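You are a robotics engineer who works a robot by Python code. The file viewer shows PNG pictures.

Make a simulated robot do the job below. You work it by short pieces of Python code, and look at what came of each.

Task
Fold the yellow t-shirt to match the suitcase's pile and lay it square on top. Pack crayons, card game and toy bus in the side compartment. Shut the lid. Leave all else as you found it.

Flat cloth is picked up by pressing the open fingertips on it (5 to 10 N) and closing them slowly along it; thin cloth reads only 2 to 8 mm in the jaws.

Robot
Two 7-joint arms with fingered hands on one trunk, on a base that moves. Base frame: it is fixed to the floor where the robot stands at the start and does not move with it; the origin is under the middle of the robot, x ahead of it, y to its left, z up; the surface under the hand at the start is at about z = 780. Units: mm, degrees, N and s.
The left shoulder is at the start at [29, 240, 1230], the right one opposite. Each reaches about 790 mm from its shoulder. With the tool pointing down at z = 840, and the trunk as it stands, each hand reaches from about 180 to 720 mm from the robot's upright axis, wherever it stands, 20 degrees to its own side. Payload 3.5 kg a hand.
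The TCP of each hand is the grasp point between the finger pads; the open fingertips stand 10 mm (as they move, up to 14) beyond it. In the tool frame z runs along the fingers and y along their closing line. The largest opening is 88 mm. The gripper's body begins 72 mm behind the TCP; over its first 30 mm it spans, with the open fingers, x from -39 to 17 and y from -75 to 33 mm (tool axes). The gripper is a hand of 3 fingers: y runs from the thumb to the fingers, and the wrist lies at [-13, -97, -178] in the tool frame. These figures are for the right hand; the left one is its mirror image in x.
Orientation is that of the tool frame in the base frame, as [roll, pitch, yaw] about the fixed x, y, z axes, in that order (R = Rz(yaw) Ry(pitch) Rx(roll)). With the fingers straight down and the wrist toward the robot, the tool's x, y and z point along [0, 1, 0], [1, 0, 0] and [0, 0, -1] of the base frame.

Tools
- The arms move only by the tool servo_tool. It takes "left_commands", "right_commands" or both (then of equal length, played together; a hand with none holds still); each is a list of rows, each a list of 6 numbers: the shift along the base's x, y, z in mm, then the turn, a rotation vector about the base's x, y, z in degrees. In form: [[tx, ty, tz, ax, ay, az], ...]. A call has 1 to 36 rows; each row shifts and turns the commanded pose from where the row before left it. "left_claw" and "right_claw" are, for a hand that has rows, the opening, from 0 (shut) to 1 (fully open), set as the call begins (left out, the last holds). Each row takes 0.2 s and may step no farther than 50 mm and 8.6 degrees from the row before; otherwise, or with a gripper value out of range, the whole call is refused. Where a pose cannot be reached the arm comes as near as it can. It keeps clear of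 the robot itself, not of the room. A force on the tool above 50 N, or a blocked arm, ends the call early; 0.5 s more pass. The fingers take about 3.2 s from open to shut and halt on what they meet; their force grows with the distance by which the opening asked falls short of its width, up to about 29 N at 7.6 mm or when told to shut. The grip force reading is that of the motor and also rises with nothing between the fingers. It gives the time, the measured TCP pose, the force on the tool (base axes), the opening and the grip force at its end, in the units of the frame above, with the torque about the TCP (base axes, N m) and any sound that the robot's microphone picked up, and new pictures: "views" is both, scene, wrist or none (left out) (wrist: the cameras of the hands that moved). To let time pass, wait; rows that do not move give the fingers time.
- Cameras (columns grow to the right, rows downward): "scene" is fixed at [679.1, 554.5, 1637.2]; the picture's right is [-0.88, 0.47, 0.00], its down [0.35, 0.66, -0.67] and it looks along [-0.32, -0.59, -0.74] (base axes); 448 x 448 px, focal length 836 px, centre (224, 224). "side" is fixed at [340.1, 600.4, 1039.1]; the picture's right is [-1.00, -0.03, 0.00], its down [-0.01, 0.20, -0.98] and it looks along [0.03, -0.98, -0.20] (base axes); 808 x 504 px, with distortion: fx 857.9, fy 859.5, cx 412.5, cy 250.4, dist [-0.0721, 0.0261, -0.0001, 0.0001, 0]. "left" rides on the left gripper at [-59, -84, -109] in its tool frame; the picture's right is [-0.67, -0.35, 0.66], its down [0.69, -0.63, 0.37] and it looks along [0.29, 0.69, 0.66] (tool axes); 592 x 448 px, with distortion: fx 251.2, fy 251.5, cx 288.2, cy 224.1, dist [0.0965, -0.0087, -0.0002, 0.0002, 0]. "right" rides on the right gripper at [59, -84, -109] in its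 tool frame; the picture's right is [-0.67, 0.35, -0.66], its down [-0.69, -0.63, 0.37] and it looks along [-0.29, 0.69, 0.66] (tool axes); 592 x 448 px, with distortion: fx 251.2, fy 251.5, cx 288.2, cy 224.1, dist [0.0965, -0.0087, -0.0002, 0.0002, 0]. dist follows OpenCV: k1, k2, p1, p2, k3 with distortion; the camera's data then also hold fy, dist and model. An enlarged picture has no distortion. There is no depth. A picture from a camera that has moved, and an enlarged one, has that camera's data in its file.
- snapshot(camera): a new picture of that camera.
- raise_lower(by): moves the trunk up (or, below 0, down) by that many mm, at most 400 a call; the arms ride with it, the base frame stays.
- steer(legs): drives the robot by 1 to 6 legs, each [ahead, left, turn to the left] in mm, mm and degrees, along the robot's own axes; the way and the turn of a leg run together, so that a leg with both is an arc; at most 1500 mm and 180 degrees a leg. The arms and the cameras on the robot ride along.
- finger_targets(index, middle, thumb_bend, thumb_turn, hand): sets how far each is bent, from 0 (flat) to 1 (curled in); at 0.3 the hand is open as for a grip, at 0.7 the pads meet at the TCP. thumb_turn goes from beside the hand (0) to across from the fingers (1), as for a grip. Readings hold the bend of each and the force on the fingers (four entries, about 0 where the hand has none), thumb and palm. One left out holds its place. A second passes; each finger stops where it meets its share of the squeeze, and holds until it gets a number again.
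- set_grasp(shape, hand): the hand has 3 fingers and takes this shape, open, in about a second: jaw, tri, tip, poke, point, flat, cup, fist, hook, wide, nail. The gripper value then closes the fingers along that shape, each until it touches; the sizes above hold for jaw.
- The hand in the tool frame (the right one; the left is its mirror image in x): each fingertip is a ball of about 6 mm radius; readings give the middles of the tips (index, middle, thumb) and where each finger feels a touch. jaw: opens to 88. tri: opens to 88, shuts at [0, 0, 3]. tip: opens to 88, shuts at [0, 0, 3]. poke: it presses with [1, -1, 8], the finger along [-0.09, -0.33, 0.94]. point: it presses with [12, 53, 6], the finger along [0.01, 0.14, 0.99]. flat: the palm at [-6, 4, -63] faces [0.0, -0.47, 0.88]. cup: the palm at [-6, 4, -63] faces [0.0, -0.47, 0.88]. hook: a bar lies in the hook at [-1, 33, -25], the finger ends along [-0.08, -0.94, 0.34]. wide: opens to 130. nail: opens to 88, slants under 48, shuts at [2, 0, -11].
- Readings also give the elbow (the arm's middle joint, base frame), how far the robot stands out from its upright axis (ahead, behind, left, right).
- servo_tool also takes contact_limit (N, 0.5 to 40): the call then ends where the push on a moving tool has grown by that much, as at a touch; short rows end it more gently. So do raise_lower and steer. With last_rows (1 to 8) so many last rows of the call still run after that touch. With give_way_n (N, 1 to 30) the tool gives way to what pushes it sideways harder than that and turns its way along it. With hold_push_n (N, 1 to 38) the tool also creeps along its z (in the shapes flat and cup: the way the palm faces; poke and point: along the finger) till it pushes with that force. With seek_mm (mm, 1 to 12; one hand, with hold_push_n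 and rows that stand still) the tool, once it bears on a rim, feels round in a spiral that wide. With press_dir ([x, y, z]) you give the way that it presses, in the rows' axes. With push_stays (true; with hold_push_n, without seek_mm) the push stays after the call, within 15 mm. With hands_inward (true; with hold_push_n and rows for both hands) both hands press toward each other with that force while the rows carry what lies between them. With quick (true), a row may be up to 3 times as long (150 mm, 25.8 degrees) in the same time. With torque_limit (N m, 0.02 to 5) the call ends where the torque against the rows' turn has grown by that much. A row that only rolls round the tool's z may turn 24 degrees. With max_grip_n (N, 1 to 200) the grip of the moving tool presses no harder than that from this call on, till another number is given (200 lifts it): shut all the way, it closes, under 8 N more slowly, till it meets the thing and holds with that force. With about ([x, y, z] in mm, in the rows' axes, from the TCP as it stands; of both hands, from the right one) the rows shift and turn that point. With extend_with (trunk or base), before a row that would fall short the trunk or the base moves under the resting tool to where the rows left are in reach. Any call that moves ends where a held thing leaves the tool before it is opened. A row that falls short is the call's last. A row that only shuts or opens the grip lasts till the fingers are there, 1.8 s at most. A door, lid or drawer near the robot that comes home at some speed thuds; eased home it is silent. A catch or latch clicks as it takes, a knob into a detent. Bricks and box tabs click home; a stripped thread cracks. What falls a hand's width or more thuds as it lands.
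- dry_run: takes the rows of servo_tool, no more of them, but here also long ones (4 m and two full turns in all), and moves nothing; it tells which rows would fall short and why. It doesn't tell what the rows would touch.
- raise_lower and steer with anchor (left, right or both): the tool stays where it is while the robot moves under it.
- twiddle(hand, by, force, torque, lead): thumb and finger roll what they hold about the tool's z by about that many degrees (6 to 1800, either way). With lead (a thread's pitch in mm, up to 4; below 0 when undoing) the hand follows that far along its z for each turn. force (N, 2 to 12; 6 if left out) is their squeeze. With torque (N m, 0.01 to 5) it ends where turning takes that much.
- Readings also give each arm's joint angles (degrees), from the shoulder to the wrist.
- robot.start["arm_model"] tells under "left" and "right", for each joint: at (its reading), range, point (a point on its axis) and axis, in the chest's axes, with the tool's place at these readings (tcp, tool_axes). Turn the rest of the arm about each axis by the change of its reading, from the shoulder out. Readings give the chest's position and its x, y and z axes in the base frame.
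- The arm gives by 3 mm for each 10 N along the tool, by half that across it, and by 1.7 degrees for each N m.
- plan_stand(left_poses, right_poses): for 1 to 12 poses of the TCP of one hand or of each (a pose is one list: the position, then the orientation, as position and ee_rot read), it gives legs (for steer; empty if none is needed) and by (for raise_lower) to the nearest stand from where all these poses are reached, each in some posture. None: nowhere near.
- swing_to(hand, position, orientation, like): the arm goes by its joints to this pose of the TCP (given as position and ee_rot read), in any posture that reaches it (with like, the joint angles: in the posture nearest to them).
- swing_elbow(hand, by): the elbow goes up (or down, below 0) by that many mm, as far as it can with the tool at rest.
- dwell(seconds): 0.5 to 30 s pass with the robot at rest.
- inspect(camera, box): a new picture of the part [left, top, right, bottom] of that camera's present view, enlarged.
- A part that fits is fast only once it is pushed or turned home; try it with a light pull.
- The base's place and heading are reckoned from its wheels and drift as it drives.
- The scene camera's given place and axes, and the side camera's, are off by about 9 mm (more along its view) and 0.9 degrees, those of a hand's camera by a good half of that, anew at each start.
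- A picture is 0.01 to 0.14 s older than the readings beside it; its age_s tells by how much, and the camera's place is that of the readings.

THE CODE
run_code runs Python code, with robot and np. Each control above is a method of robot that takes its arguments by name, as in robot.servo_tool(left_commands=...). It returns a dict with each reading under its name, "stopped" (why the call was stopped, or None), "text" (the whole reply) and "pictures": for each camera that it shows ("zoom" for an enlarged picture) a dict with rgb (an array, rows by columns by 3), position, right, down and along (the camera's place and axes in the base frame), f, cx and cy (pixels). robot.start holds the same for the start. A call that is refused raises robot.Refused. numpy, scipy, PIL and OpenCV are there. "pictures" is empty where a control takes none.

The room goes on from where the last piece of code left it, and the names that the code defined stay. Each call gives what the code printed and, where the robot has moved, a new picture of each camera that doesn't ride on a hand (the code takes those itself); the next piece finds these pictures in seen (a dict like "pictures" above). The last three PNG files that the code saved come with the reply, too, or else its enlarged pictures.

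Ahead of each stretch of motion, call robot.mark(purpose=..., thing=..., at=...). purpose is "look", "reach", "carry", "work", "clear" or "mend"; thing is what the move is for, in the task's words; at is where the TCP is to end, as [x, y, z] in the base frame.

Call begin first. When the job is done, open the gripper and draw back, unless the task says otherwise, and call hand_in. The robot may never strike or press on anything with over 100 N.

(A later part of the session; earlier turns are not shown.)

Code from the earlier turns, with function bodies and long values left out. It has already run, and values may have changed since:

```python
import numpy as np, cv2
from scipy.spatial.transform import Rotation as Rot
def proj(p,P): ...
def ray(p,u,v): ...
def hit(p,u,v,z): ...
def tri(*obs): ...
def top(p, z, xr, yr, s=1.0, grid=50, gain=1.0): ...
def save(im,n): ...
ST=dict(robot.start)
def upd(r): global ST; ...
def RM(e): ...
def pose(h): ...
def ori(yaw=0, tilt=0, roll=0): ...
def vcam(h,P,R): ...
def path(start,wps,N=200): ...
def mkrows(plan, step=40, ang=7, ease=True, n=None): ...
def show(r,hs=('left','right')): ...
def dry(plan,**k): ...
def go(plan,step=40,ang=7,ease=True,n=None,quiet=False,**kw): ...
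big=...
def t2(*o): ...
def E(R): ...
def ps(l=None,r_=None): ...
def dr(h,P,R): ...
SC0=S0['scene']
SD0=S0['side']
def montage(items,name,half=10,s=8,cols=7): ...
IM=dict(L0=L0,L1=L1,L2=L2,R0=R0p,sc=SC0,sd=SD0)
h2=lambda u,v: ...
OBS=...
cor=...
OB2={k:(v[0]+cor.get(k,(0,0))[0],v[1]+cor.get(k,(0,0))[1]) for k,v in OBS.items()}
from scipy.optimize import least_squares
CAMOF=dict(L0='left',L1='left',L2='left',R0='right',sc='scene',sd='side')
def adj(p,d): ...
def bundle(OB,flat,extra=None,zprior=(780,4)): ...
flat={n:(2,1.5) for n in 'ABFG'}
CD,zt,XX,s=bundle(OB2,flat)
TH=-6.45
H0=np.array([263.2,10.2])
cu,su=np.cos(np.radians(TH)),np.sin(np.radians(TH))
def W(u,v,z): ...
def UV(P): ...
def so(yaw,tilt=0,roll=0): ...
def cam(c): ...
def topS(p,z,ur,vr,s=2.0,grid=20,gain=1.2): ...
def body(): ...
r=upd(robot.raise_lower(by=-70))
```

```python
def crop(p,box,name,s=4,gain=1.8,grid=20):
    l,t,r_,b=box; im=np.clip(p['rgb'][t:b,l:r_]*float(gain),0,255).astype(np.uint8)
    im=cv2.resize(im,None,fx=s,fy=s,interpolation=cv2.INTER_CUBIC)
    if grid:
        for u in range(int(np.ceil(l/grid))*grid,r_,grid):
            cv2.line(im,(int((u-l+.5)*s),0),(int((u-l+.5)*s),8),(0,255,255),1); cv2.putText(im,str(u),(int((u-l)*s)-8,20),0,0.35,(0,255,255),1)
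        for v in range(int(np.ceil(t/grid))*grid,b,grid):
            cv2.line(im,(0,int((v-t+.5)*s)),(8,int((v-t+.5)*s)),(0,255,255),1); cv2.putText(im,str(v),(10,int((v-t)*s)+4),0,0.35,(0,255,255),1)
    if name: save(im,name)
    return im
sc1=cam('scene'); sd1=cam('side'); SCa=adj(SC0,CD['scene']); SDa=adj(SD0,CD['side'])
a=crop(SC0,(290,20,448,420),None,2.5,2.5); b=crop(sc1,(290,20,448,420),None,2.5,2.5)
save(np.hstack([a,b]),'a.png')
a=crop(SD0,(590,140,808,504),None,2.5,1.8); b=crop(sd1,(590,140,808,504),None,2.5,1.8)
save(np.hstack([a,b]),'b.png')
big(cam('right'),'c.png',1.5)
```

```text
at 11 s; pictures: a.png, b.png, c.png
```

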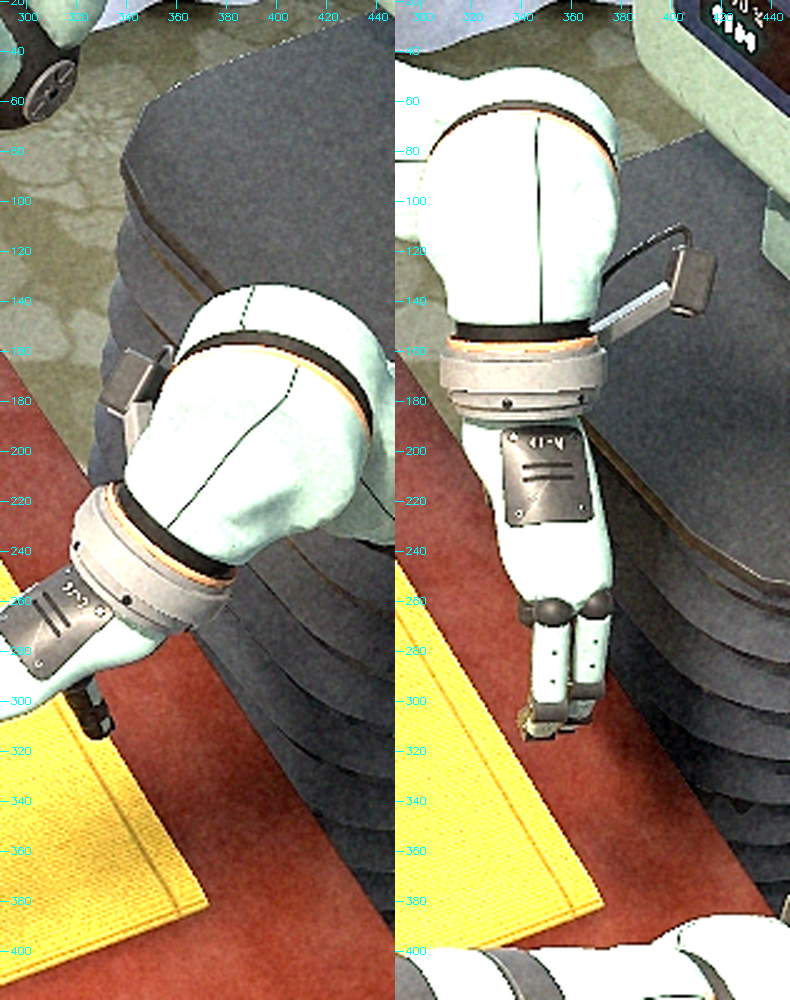

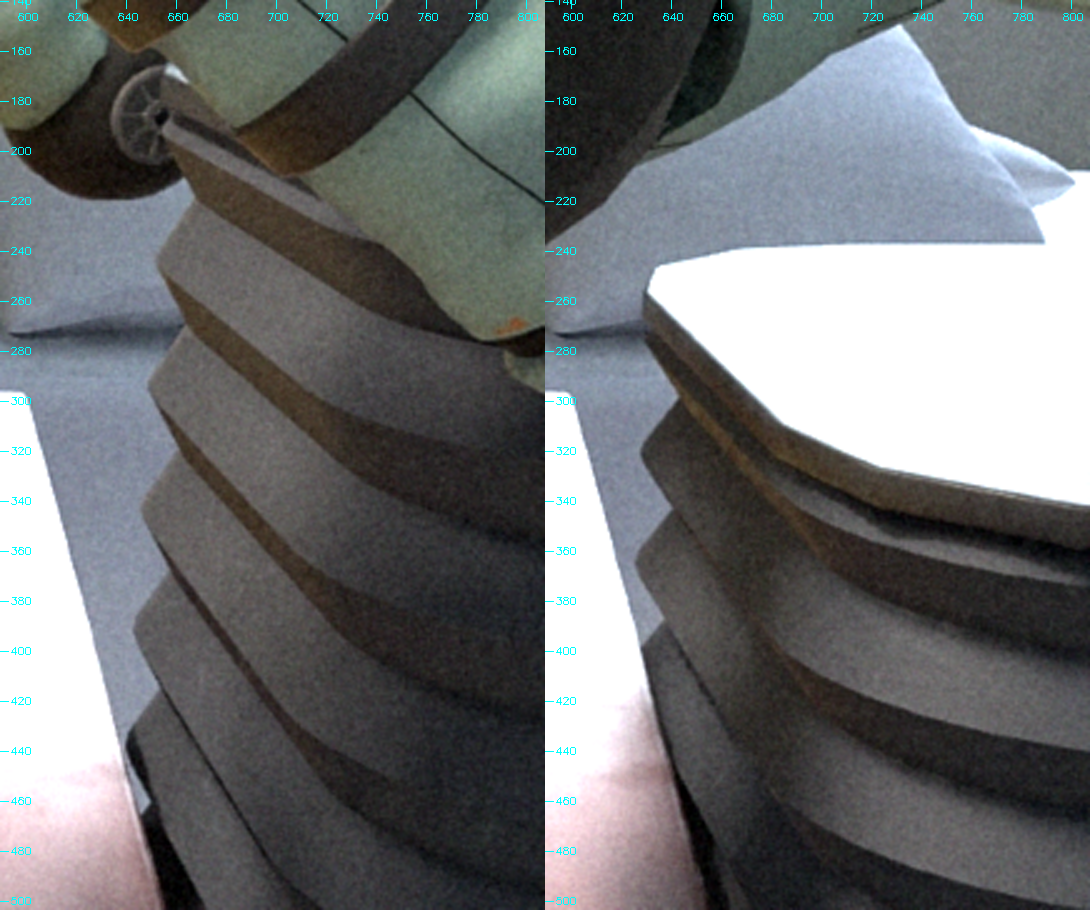

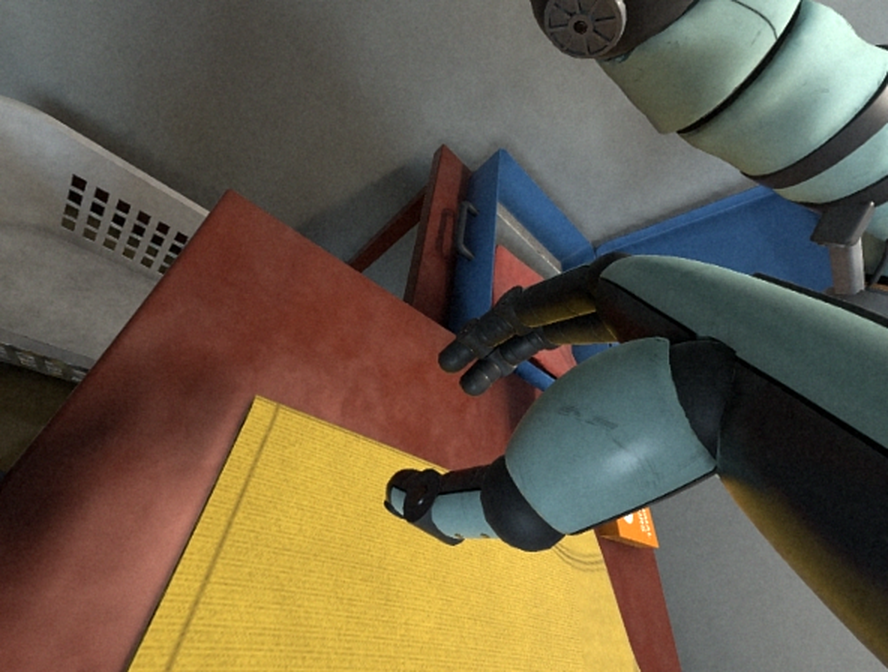

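```python
print('start FR',tri((SCa,337,86),(SDa,654,171)))
print('now FL',tri((sc1,405,230),(sd1,684,310)),'next',tri((sc1,428,247),(sd1,722,327)))
for y in (-60,-80,-100):
    def aty(p,u,v,y):
        d=ray(p,u,v); return (p['position']+d*(y-p['position'][1])/d[1]).round()
    print(y,'start',[aty(SDa,*q,y).tolist() for q in [(654,171),(652,245),(648,293),(645,343),(642,392),(639,438)]])
    print(y,'now',[aty(sd1,*q,y).tolist() for q in [(630,256),(627,321),(625,365),(627,408)]])
print('table edge',hit(SCa,290,158,783).round(),hit(SCa,447,420,783).round(),hit(SDa,651,500,783).round())
```

```text
start FR (array([ 156.9, -118.1,  969.3]), [0.8, 0.8])
now FL (array([182. ,  76.4, 900.5]), [0.5, 0.5]) next (array([170. , 108.7, 897.8]), [2.9, 2.9])
-60 start [[172.0, -60.0, 975.0], [170.0, -60.0, 917.0], [171.0, -60.0, 878.0], [171.0, -60.0, 836.0], [171.0, -60.0, 795.0], [171.0, -60.0, 754.0]]
-60 now [[187.0, -60.0, 908.0], [187.0, -60.0, 854.0], [186.0, -60.0, 818.0], [183.0, -60.0, 781.0]]
-80 start [[167.0, -80.0, 973.0], [165.0, -80.0, 913.0], [166.0, -80.0, 873.0], [166.0, -80.0, 830.0], [166.0, -80.0, 787.0], [166.0, -80.0, 746.0]]
-80 now [[183.0, -80.0, 904.0], [182.0, -80.0, 849.0], [182.0, -80.0, 811.0], [178.0, -80.0, 773.0]]
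-100 start [[162.0, -100.0, 971.0], [160.0, -100.0, 909.0], [161.0, -100.0, 868.0], [161.0, -100.0, 824.0], [161.0, -100.0, 780.0], [161.0, -100.0, 737.0]]
-100 now [[178.0, -100.0, 899.0], [178.0, -100.0, 843.0], [177.0, -100.0, 804.0], [174.0, -100.0, 765.0]]
table edge [ 165. -198.  783.] [237. 257. 783.] [202. 103. 783.]
at 11 s; pictures: none, as the robot has not moved
```

```python
l3=cam('left'); r3=cam('right')
big(l3,'a.png',1.5)
save(np.hstack([topS(l3,790,(200,460),(60,300),2.2),topS(r3,786,(-60,200),(20,260),2.2)]),'b.png')
for y1,y2 in [(-56,-70),(-70,-75),(-80,-85)]:
    print(y1,y2); dry({'left':[(W(333,224,787),so(y1)),(W(333,100,900),so((y1+y2)/2)),(W(333,-50,795),so(y2))],'right':[(W(22,135,787),so(80)),(W(22,85,830),so(80)),(W(22,35,795),so(80))]})
```

```text
-56 -70
every row is in reach
left fingertips at the last pose, as now bent (base frame): [[591.0, -105.0, 791.0], [604.0, -102.0, 791.0], [582.0, -49.0, 792.0]]
right fingertips at the last pose, as now bent (base frame): [[292.0, 70.0, 791.0], [305.0, 65.0, 791.0], [281.0, 15.0, 792.0]]
-70 -75
left hand would fall short: row 16 (row 16: the arm is stretched; short by 7.0 mm and 0.0 degrees; the last pose is in reach with the trunk moved by -100.0 mm; with extend_with the robot looks for a place from which the rows are in reach)
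left fingertips at the last pose, as now bent (base frame): [[588.0, -105.0, 791.0], [602.0, -103.0, 791.0], [585.0, -48.0, 792.0]]
right fingertips at the last pose, as now bent (base frame): [[292.0, 70.0, 791.0], [305.0, 65.0, 791.0], [281.0, 15.0, 792.0]]
-80 -85
left hand would fall short: row 5, 16 (row 5: the arm is stretched; short by 6.0 mm and 1.0 degrees; the last pose is in reach with the trunk moved by -100.0 mm; with extend_with the robot looks for a place from which the rows are in reach)
left fingertips at the last pose, as now bent (base frame): [[583.0, -105.0, 791.0], [597.0, -105.0, 791.0], [590.0, -48.0, 792.0]]
right fingertips at the last pose, as now bent (base frame): [[292.0, 70.0, 791.0], [305.0, 65.0, 791.0], [281.0, 15.0, 792.0]]
at 11 s; pictures: scene, side, a.png, b.png
```

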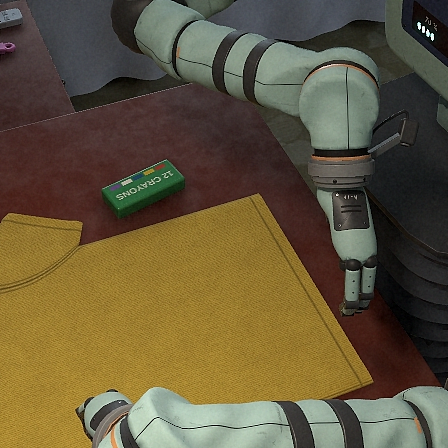

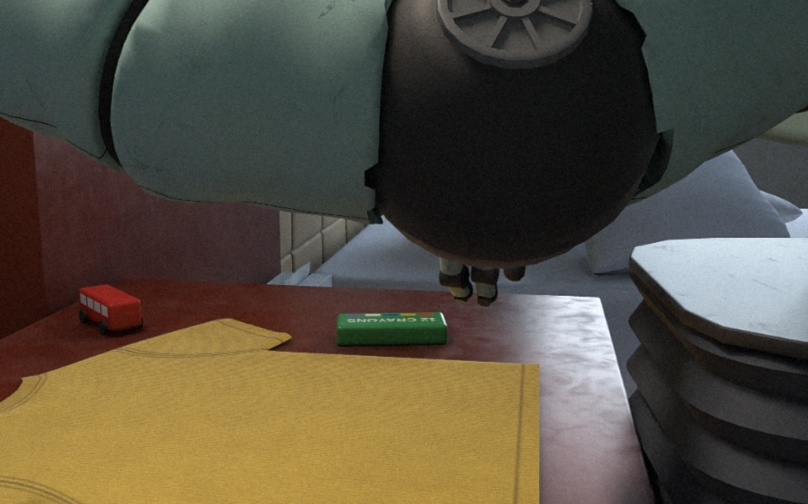

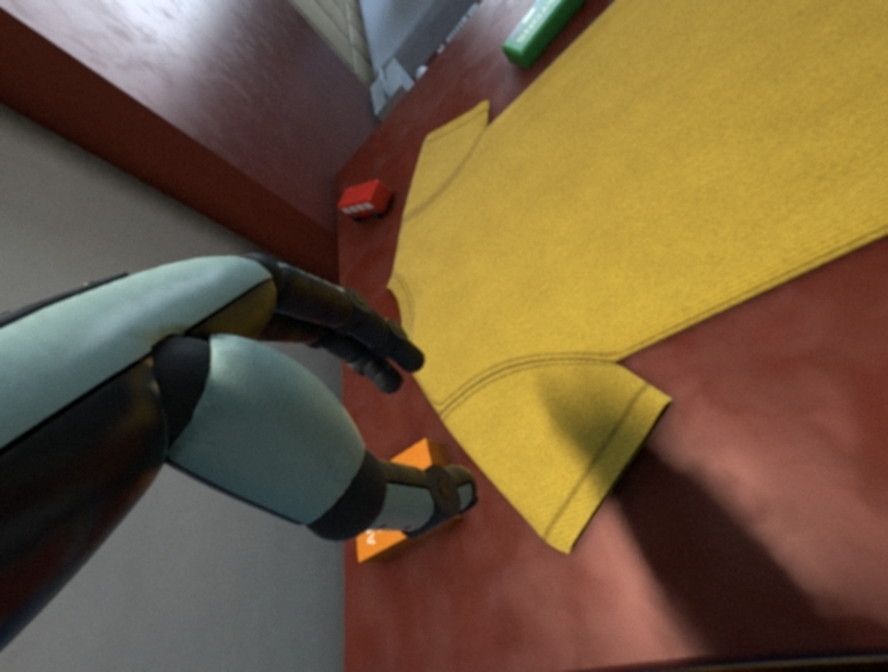

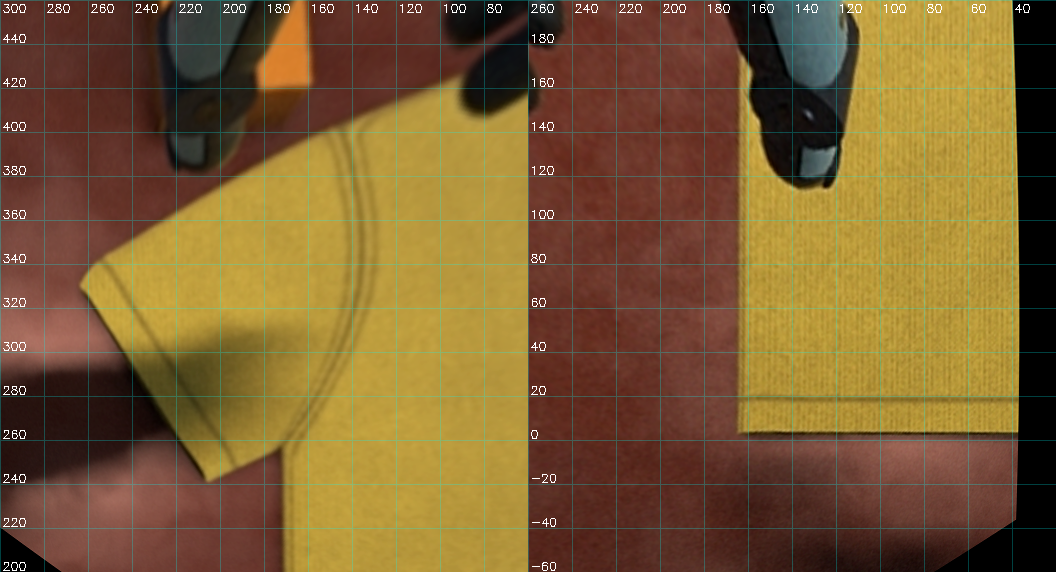

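```python
robot.mark(purpose='reach',thing="yellow t-shirt, left cuff and hem corner",at=W(334,224,792).round().tolist())
r=go({'left':[(W(332,224,850),so(-58)),(W(334,224,808),so(-57))],'right':[(W(21,133,850),so(82)),(W(20,133,808),so(84))]},step=35)
def still(hs,n,**kw):
    r=upd(robot.servo_tool(**{h+'_commands':[[0]*6]*n for h in hs},**kw)); show(r,hs); return r
r=still(['left','right'],6,hold_push_n=7)
print(r['text'])
big(cam('left'),'a.png',1.5); big(cam('right'),'b.png',1.5)
```

```text
t 12.6 stopped: None
  left [620.4, 195.5, 806.5] [179.8, 0.2, 26.3] F [-0.4, -0.1, 1.3] gap 43.5 grip 0.1
  right [298.4, 140.0, 806.7] [180.0, 0.1, 167.7] F [-0.1, 0.1, 0.6] gap 43.2 grip 0.1
   ["left joints allow a turn about the tool's z of: [20.0, -150.0]", "right joints allow a turn about the tool's z of: [70.0, -130.0]"]
t 14.3 stopped: None
  left [620.7, 195.6, 799.5] [179.8, 0.1, 26.3] F [0.6, 1.1, 1.7] gap 43.5 grip 0.0
  right [298.0, 139.7, 794.4] [180.0, 0.0, 167.7] F [0.4, -0.7, 0.6] gap 43.2 grip 0.0
   ["left joints allow a turn about the tool's z of: [20.0, -150.0]", "right joints allow a turn about the tool's z of: [70.0, -120.0]"]
time: 14.3
left_position: [620.7, 195.6, 799.5]
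left_ee_rot: [179.8, 0.1, 26.3]
left_ft_force: [0.6, 1.1, 1.7]
left_mean force: [1.06, -0.32, 2.02]
left_wrist_torque: [-0.05, 0.19, 0.0]
left_finger_gap: 43.5
left_finger_force: 0.0
left_shape: jaw
left_bend: [0.5, 0.5, 0.51, 1.0]
left_finger forces: [0.0, 0.0, 0.1, 0.0, 0.1, 0.0]
left_fingertips: [[-5.0, 27.9, 3.5], [9.6, 27.7, 3.3], [0.5, -28.5, 1.7]]
left_joint angles: [53.0, 25.4, -14.6, 51.3, 88.9, -85.1, -34.0]
left_elbow: [300.0, 319.0, 991.0]
right_position: [298.0, 139.7, 794.4]
right_ee_rot: [180.0, 0.0, 167.7]
right_ft_force: [0.4, -0.7, 0.6]
right_mean force: [0.34, -0.26, 0.64]
right_wrist_torque: [0.1, 0.21, 0.08]
right_finger_gap: 43.2
right_finger_force: 0.0
right_shape: jaw
right_bend: [0.5, 0.51, 0.5, 1.0]
right_finger forces: [0.0, 0.0, 0.0, 0.0, 0.0, 0.0]
right_fingertips: [[4.6, 27.8, 3.4], [-10.1, 26.9, 3.6], [-0.5, -28.3, 2.0]]
right_joint angles: [61.8, 15.9, -80.4, 105.2, 56.1, -66.3, 45.3]
right_elbow: [313.0, -244.0, 989.0]
left joints allow a turn about the tool's z of: [20.0, -150.0]
right joints allow a turn about the tool's z of: [70.0, -120.0]
trunk travel left (down, up): [-236.0, 218.0]
robot x, y, heading: [4.1, -0.2, -0.2]
stands out: [660.0, 230.0, 390.0, 320.0]
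chest position: [12.1, 1.0, 1160.1]
chest axes: [[0.9916, -0.0001, -0.1297], [0.0, 1.0, -0.0008], [0.1297, 0.0008, 0.9916]]
at 14 s; pictures: scene, side, a.png, b.png
```

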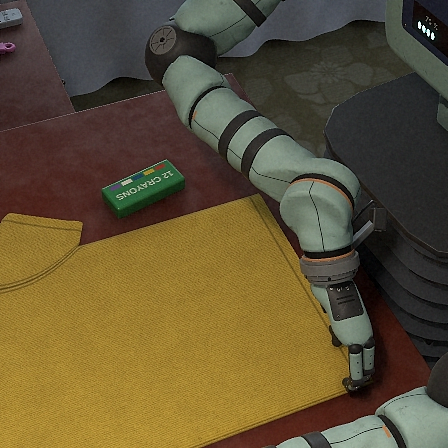

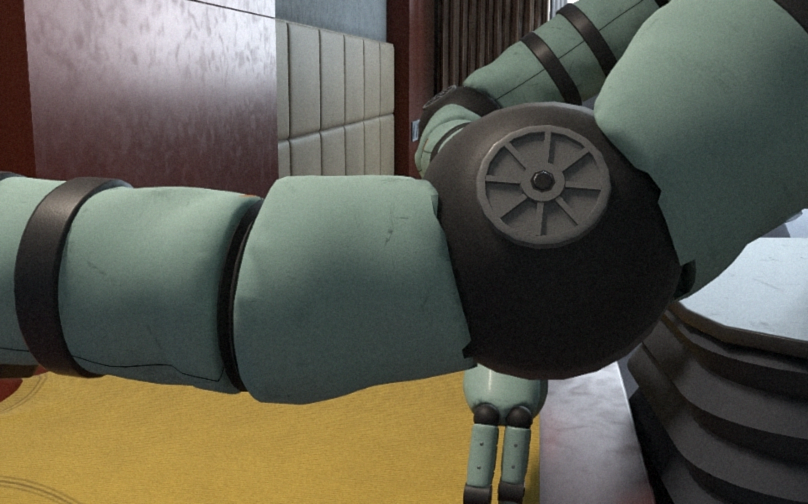

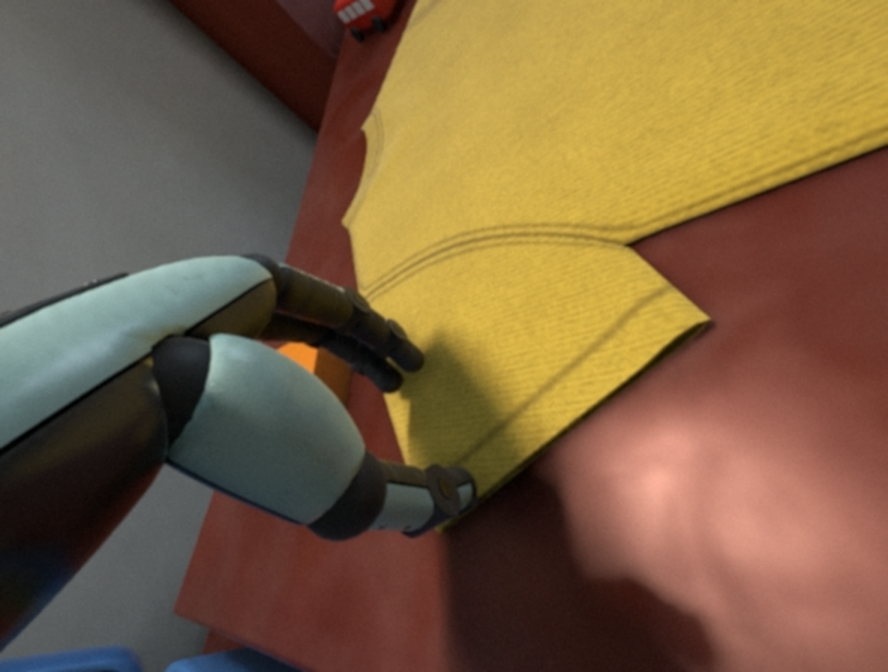

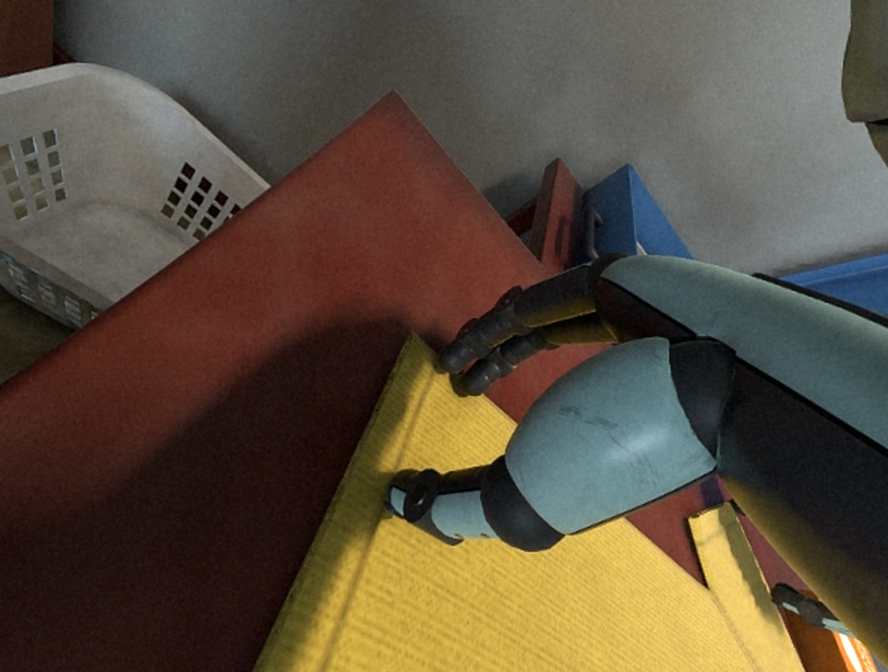

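```python
r=still(['left','right'],10,hold_push_n=7)
print(r['left_mean force'],r['right_mean force'],r['left_finger forces'],r['right_finger forces'],r['left_fingertips'],r['right_fingertips'])
```

```text
t 16.4 stopped: None
  left [620.1, 195.0, 791.0] [179.8, 0.0, 26.3] F [0.5, -0.4, 6.3] gap 43.5 grip 0.1
  right [298.4, 139.8, 790.8] [179.9, 0.1, 167.7] F [-0.7, -0.3, 6.7] gap 44.0 grip 0.1
   ["left joints allow a turn about the tool's z of: [10.0, -150.0]", "right joints allow a turn about the tool's z of: [70.0, -120.0]"]
[0.83, -0.59, 2.64] [-0.32, -0.42, 5.28] [0.0, 0.1, 0.1, 0.1, 0.0, 0.0] [0.0, 0.0, 0.1, 0.0, 0.0, 0.0] [[-5.0, 27.9, 3.5], [9.6, 27.7, 3.3], [0.5, -28.5, 1.7]] [[4.6, 27.8, 3.4], [-9.3, 28.6, 3.5], [-0.2, -28.7, 1.9]]
at 16 s; pictures: scene, side
```

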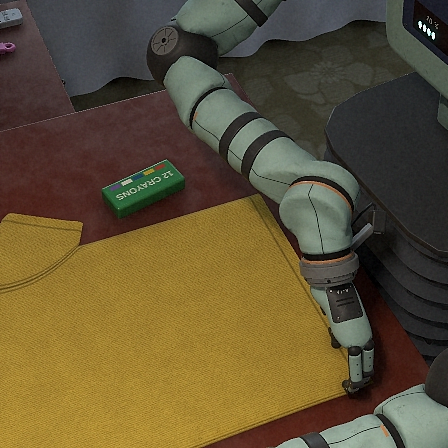

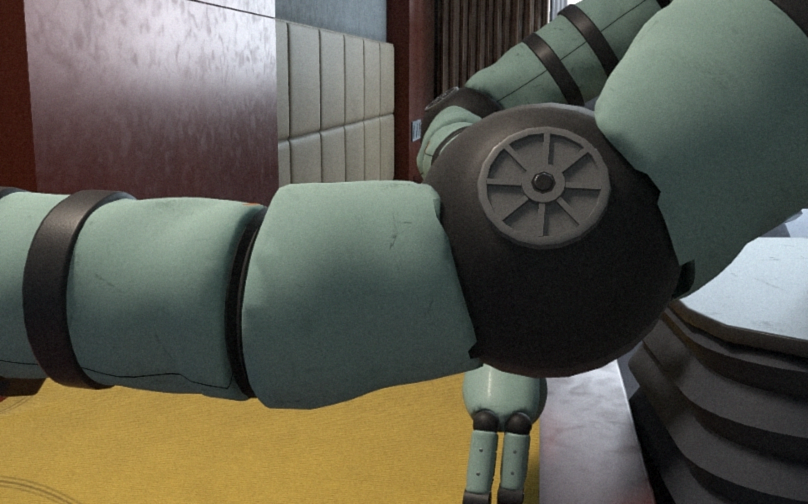

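```python
robot.mark(purpose='work',thing="yellow t-shirt, fold the left side in",at=W(334,-50,800).round().tolist())
r=still(['left','right'],11,hold_push_n=7,left_claw=0,right_claw=0)
print(r['left_finger forces'],r['right_finger forces'],r['left_fingertips'],r['right_fingertips'])
big(cam('left'),'a.png',1.5); big(cam('right'),'b.png',1.5)
```

```text
t 21.0 stopped: None
  left [620.4, 195.3, 791.9] [179.8, 0.0, 26.3] F [1.7, -0.5, 7.6] gap 0.0 grip 29.0
  right [297.8, 139.5, 791.7] [179.9, 0.1, 167.7] F [-0.6, -0.2, 6.9] gap 0.0 grip 29.0
   ["left joints allow a turn about the tool's z of: [20.0, -150.0]", "right joints allow a turn about the tool's z of: [70.0, -120.0]"]
[0.0, 0.0, 0.0, 0.0, 0.0, 0.0] [0.0, 0.1, 0.1, 0.1, 0.1, 0.0] [[-5.0, 3.3, 4.3], [9.2, 3.1, 3.0], [-0.8, -8.6, 2.8]] [[5.9, 0.1, 2.9], [-8.9, 2.3, 4.5], [-1.2, -11.1, 1.9]]
at 21 s; pictures: scene, side, a.png, b.png
```

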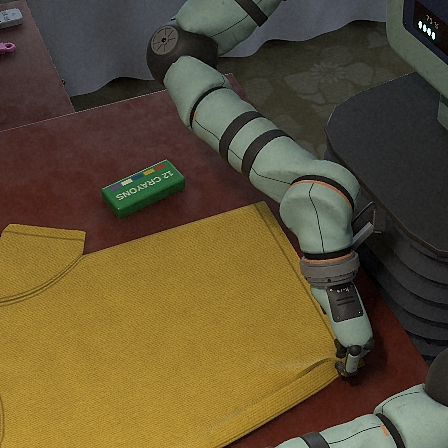

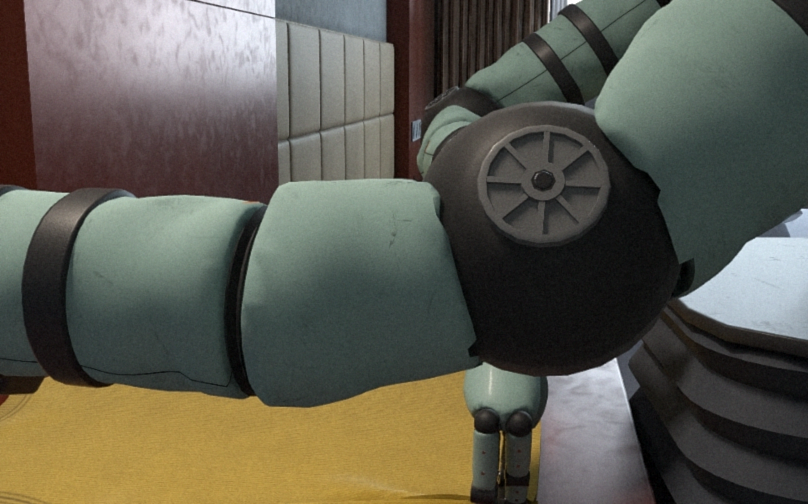

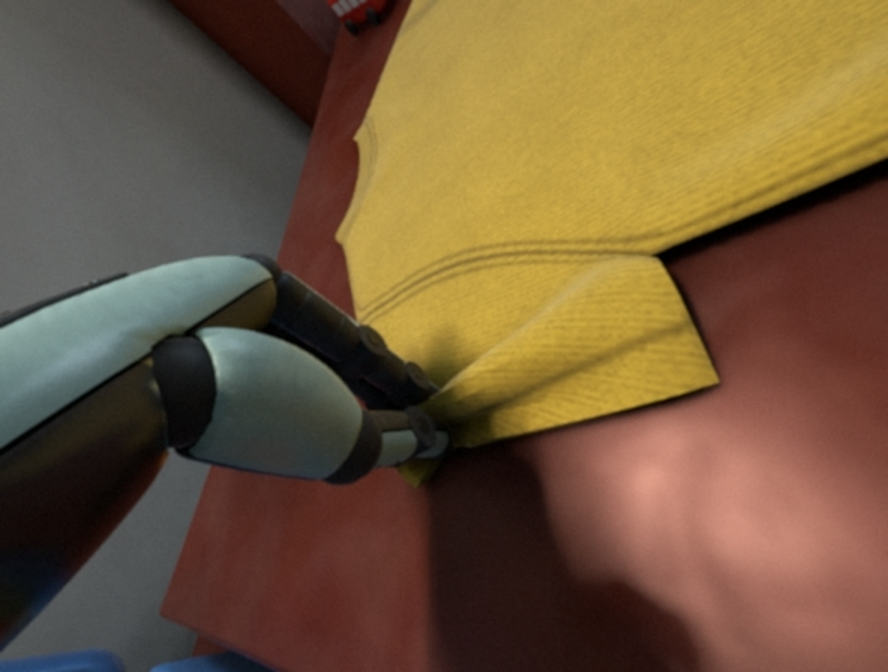

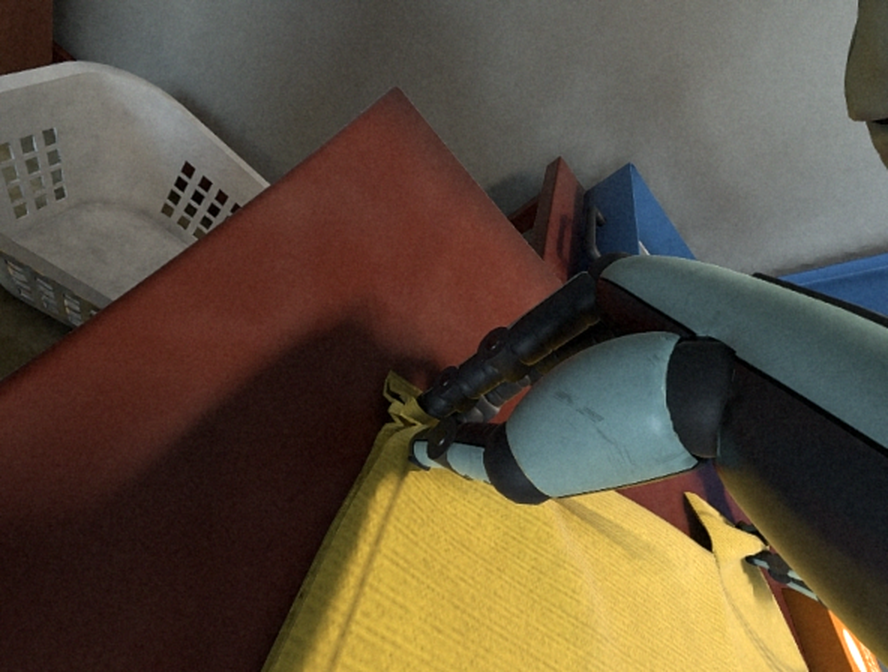

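```python
sc2=cam('scene'); l4=cam('left')
save(np.hstack([topS(sc2,784,(-40,480),(-280,200),1.3),topS(l4,784,(-40,480),(-160,300),1.3)]),'a.png')
save(np.hstack([topS(SCa,784,(-40,480),(-280,200),1.3),topS(l3,784,(-40,480),(-160,300),1.3)]),'b.png')
```

```text
at 21 s; pictures: a.png, b.png
```

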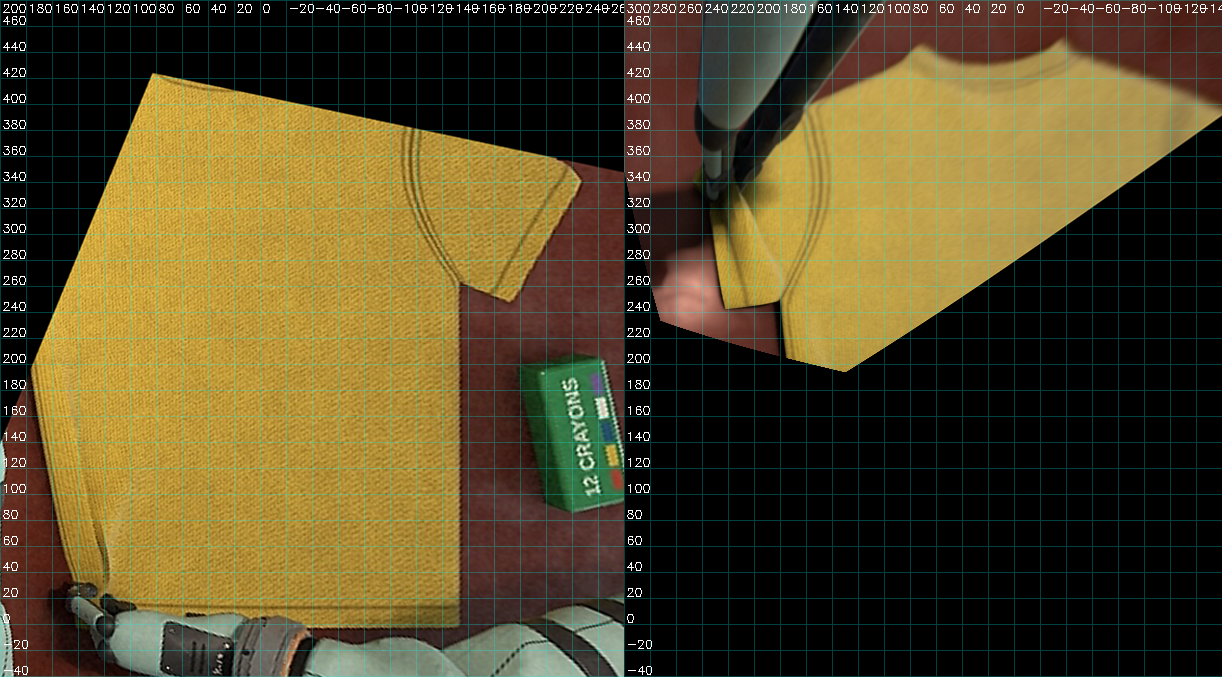

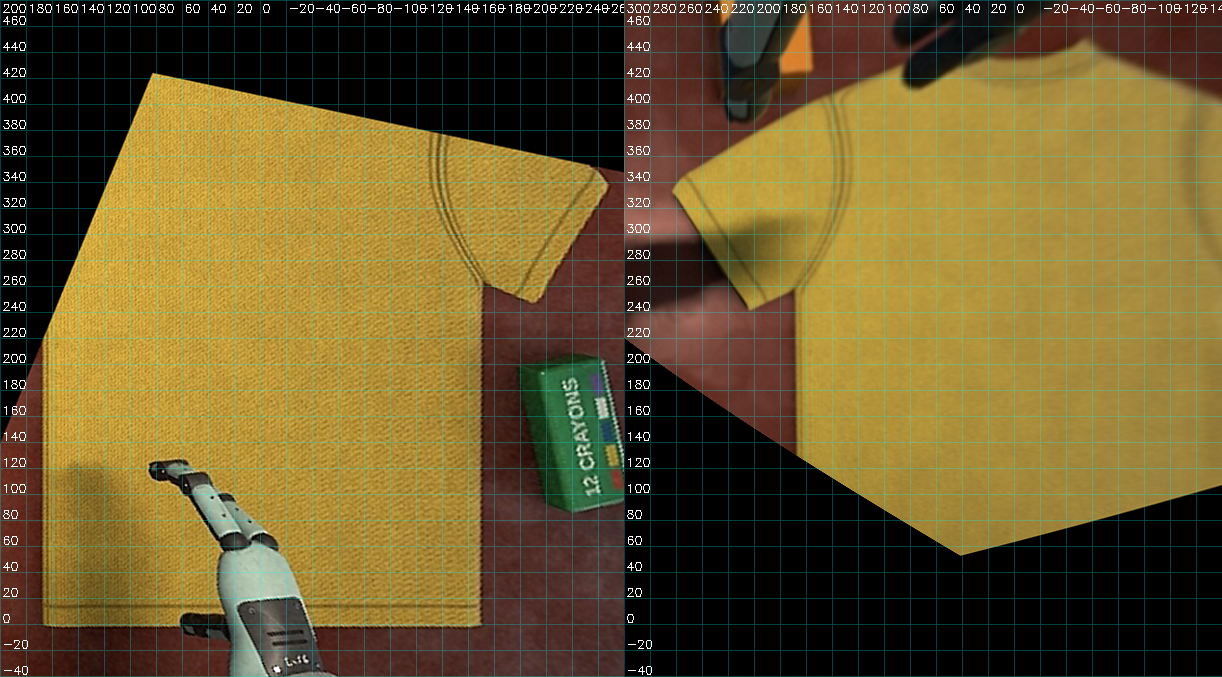

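```python
pl={'left':[(W(336,200,840),so(-59)),(W(338,150,890),so(-62)),(W(338,95,905),so(-65))],
    'right':[(W(20,126,812),so(85,5)),(W(20,108,832),so(86,12)),(W(20,88,842),so(87,20))]}
rr=dry(pl,step=28)
if 'every row' in rr['text']:
    r=go(pl,step=28)
    big(cam('left'),'a.png',1.5); big(cam('right'),'b.png',1.5)
```

```text
every row is in reach
left fingertips at the last pose, as now bent (base frame): [[606.0, 62.0, 899.0], [619.0, 67.0, 900.0], [607.0, 75.0, 900.0]]
right fingertips at the last pose, as now bent (base frame): [[287.0, 97.0, 836.0], [303.0, 97.0, 836.0], [293.0, 86.0, 833.0]]
t 23.6 stopped: None
  left [609.2, 66.0, 902.7] [-179.7, 0.3, 18.8] F [1.7, 0.3, 0.4] gap 0.0 grip 28.9
  right [292.9, 95.0, 839.0] [160.5, -0.2, 170.5] F [-0.9, 0.9, -0.2] gap 0.0 grip 29.1
   ["left joints allow a turn about the tool's z of: [30.0, -150.0]", "right joints allow a turn about the tool's z of: [80.0, -30.0]"]
at 24 s; pictures: scene, side, a.png, b.png
```

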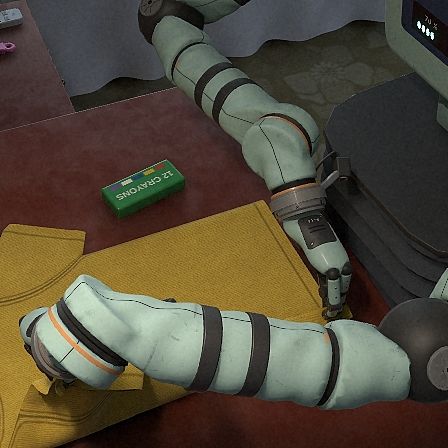

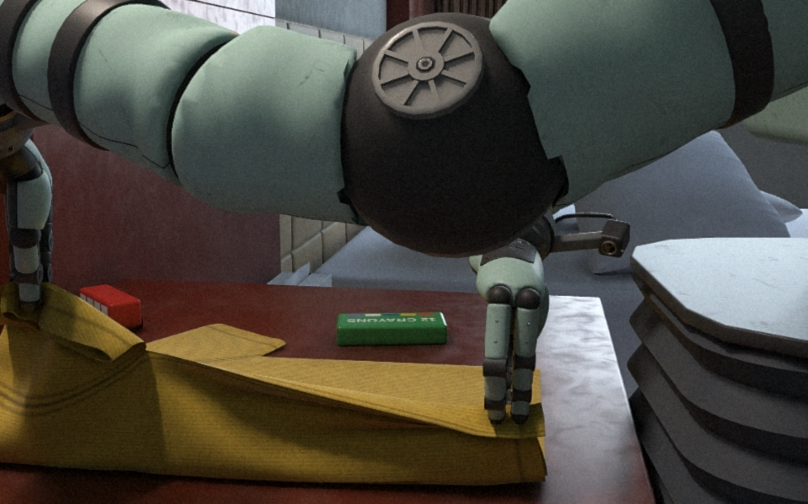

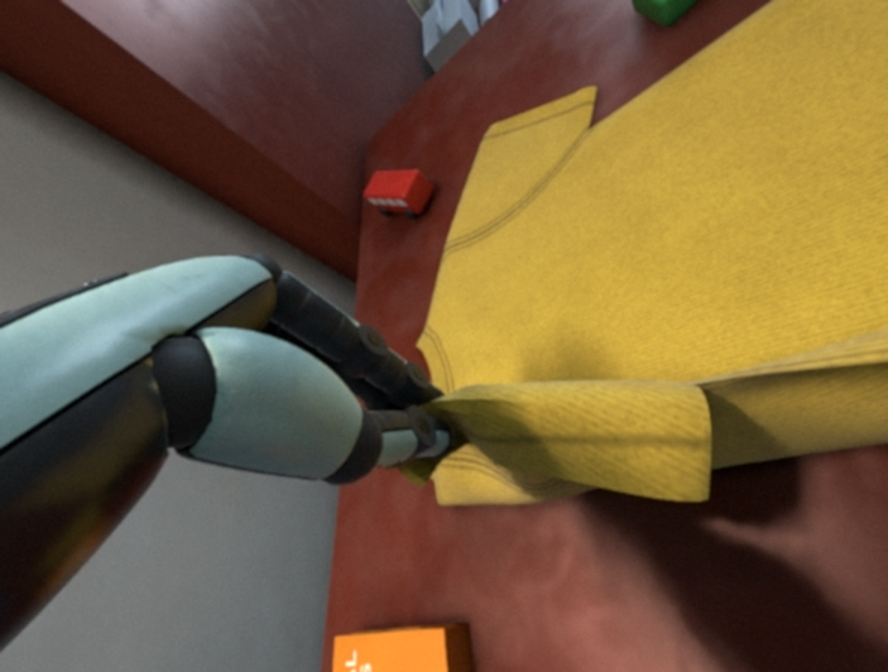

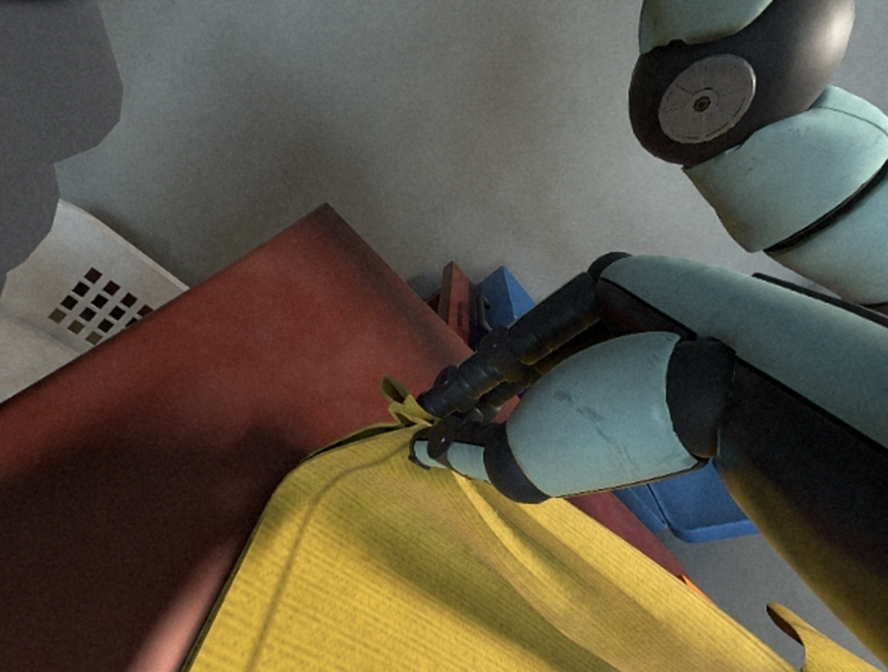

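```python
pl={'left':[(W(339,45,880),so(-67)),(W(340,14,845),so(-69)),(W(340,2,812),so(-70))],
    'right':[(W(20,76,836),so(87,23)),(W(20,76,824),so(87,26)),(W(20,82,810),so(87,28))]}
rr=dry(pl,step=25)
if 'every row' in rr['text']:
    r=go(pl,step=25); body()
    l5=cam('left'); r5=cam('right'); sc3=cam('scene')
    big(l5,'a.png',1.5); big(r5,'b.png',1.5)
    save(np.hstack([topS(sc3,790,(-40,480),(-200,200),1.3,50),topS(l5,790,(-40,480),(-200,200),1.3,50)]),'c.png')
```

```text
every row is in reach
left fingertips at the last pose, as now bent (base frame): [[598.0, -29.0, 808.0], [610.0, -26.0, 809.0], [600.0, -17.0, 809.0]]
right fingertips at the last pose, as now bent (base frame): [[287.0, 92.0, 807.0], [302.0, 92.0, 807.0], [292.0, 82.0, 802.0]]
t 26.3 stopped: None
  left [602.6, -25.0, 812.7] [-179.9, -0.1, 13.7] F [-0.5, -0.7, 0.2] gap 0.0 grip 29.1
  right [292.8, 89.4, 809.8] [151.7, 0.3, 170.5] F [-2.8, -0.2, -0.3] gap 0.0 grip 28.8
   ["left joints allow a turn about the tool's z of: [10.0, -120.0]", "right joints allow a turn about the tool's z of: [70.0, -110.0]"]
chest [11.9, -0.4, 1160.1] [[0.992, 0.0, -0.13], [0.0, 1.0, 0.0], [0.13, -0.0, 0.992]] elb [329.0, 194.0, 1020.0] [242.0, -364.0, 951.0] travel [-236.0, 218.0] out [650.0, 230.0, 310.0, 420.0] base [4.1, -0.2, -0.2]
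 q [66.4, 5.3, -24.9, 38.9, 82.0, -77.7, -32.8] [42.6, 34.9, -75.6, 117.2, 32.2, -28.2, 24.6]
at 26 s; pictures: scene, side, a.png, b.png, c.png
```

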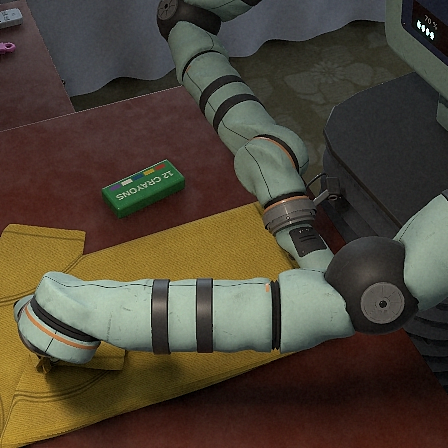

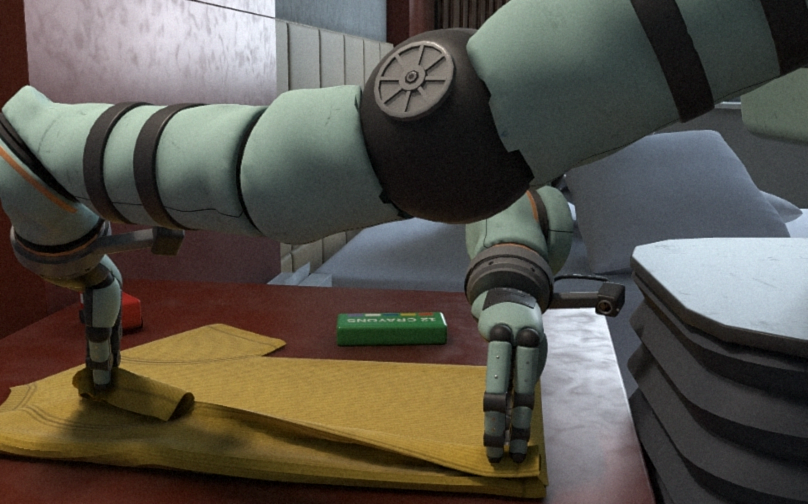

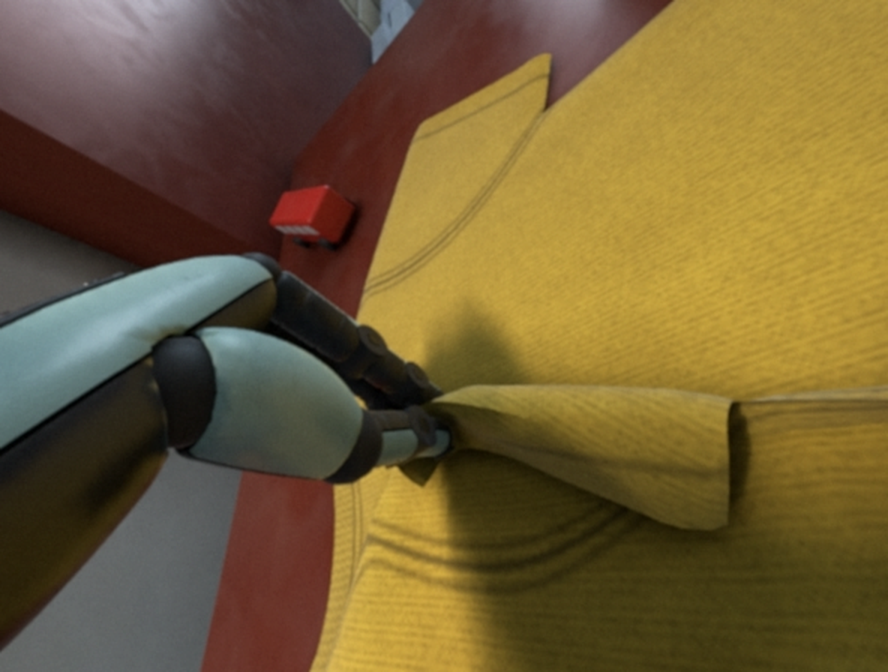

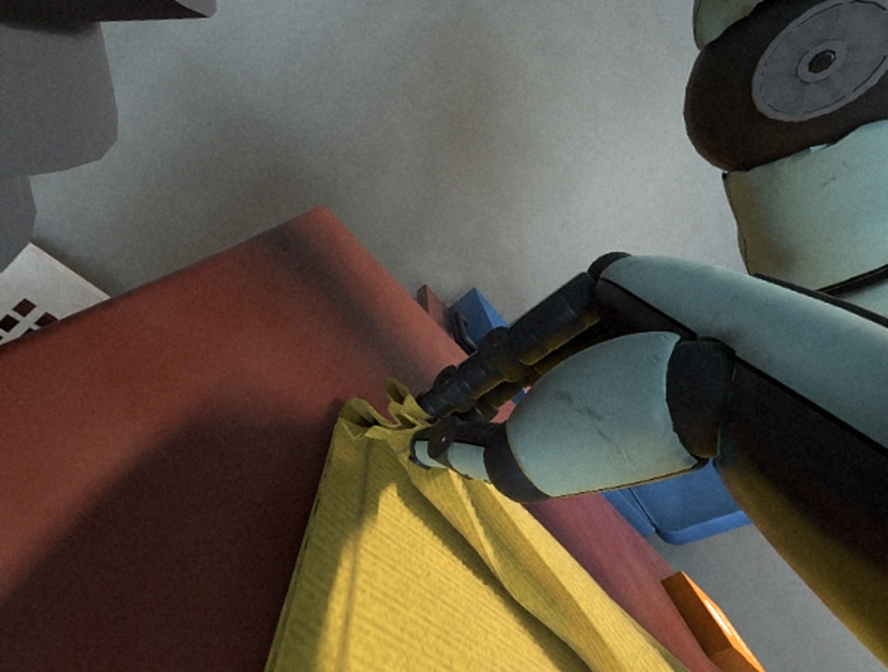

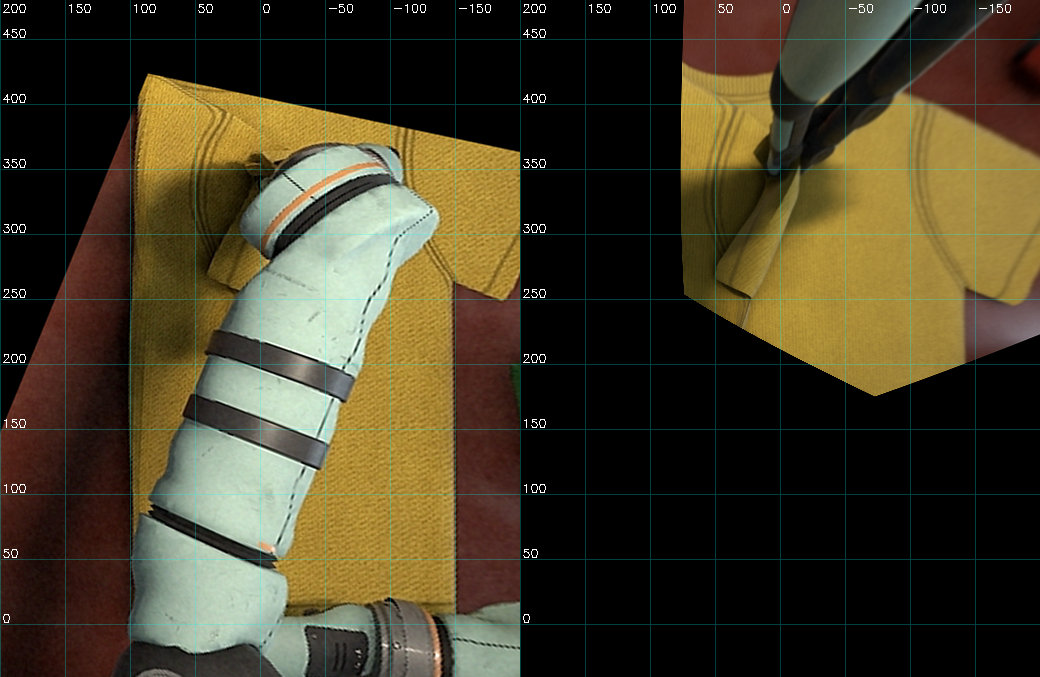

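```python
robot.mark(purpose='clear',thing="yellow t-shirt",at=W(340,-10,830).round().tolist())
r=still(['left','right'],6,left_claw=0.5,right_claw=0.5)
big(cam('left'),'a.png',1.5); big(cam('right'),'b.png',1.5)
```

```text
t 28.5 stopped: None
  left [602.5, -25.2, 812.6] [-179.9, -0.1, 13.7] F [-0.3, -0.6, 0.6] gap 43.7 grip 0.0
  right [292.8, 89.4, 809.7] [151.7, 0.3, 170.5] F [-3.0, -0.2, -0.4] gap 44.0 grip 0.0
   ["left joints allow a turn about the tool's z of: [10.0, -120.0]", "right joints allow a turn about the tool's z of: [70.0, -110.0]"]
at 29 s; pictures: scene, side, a.png, b.png
```

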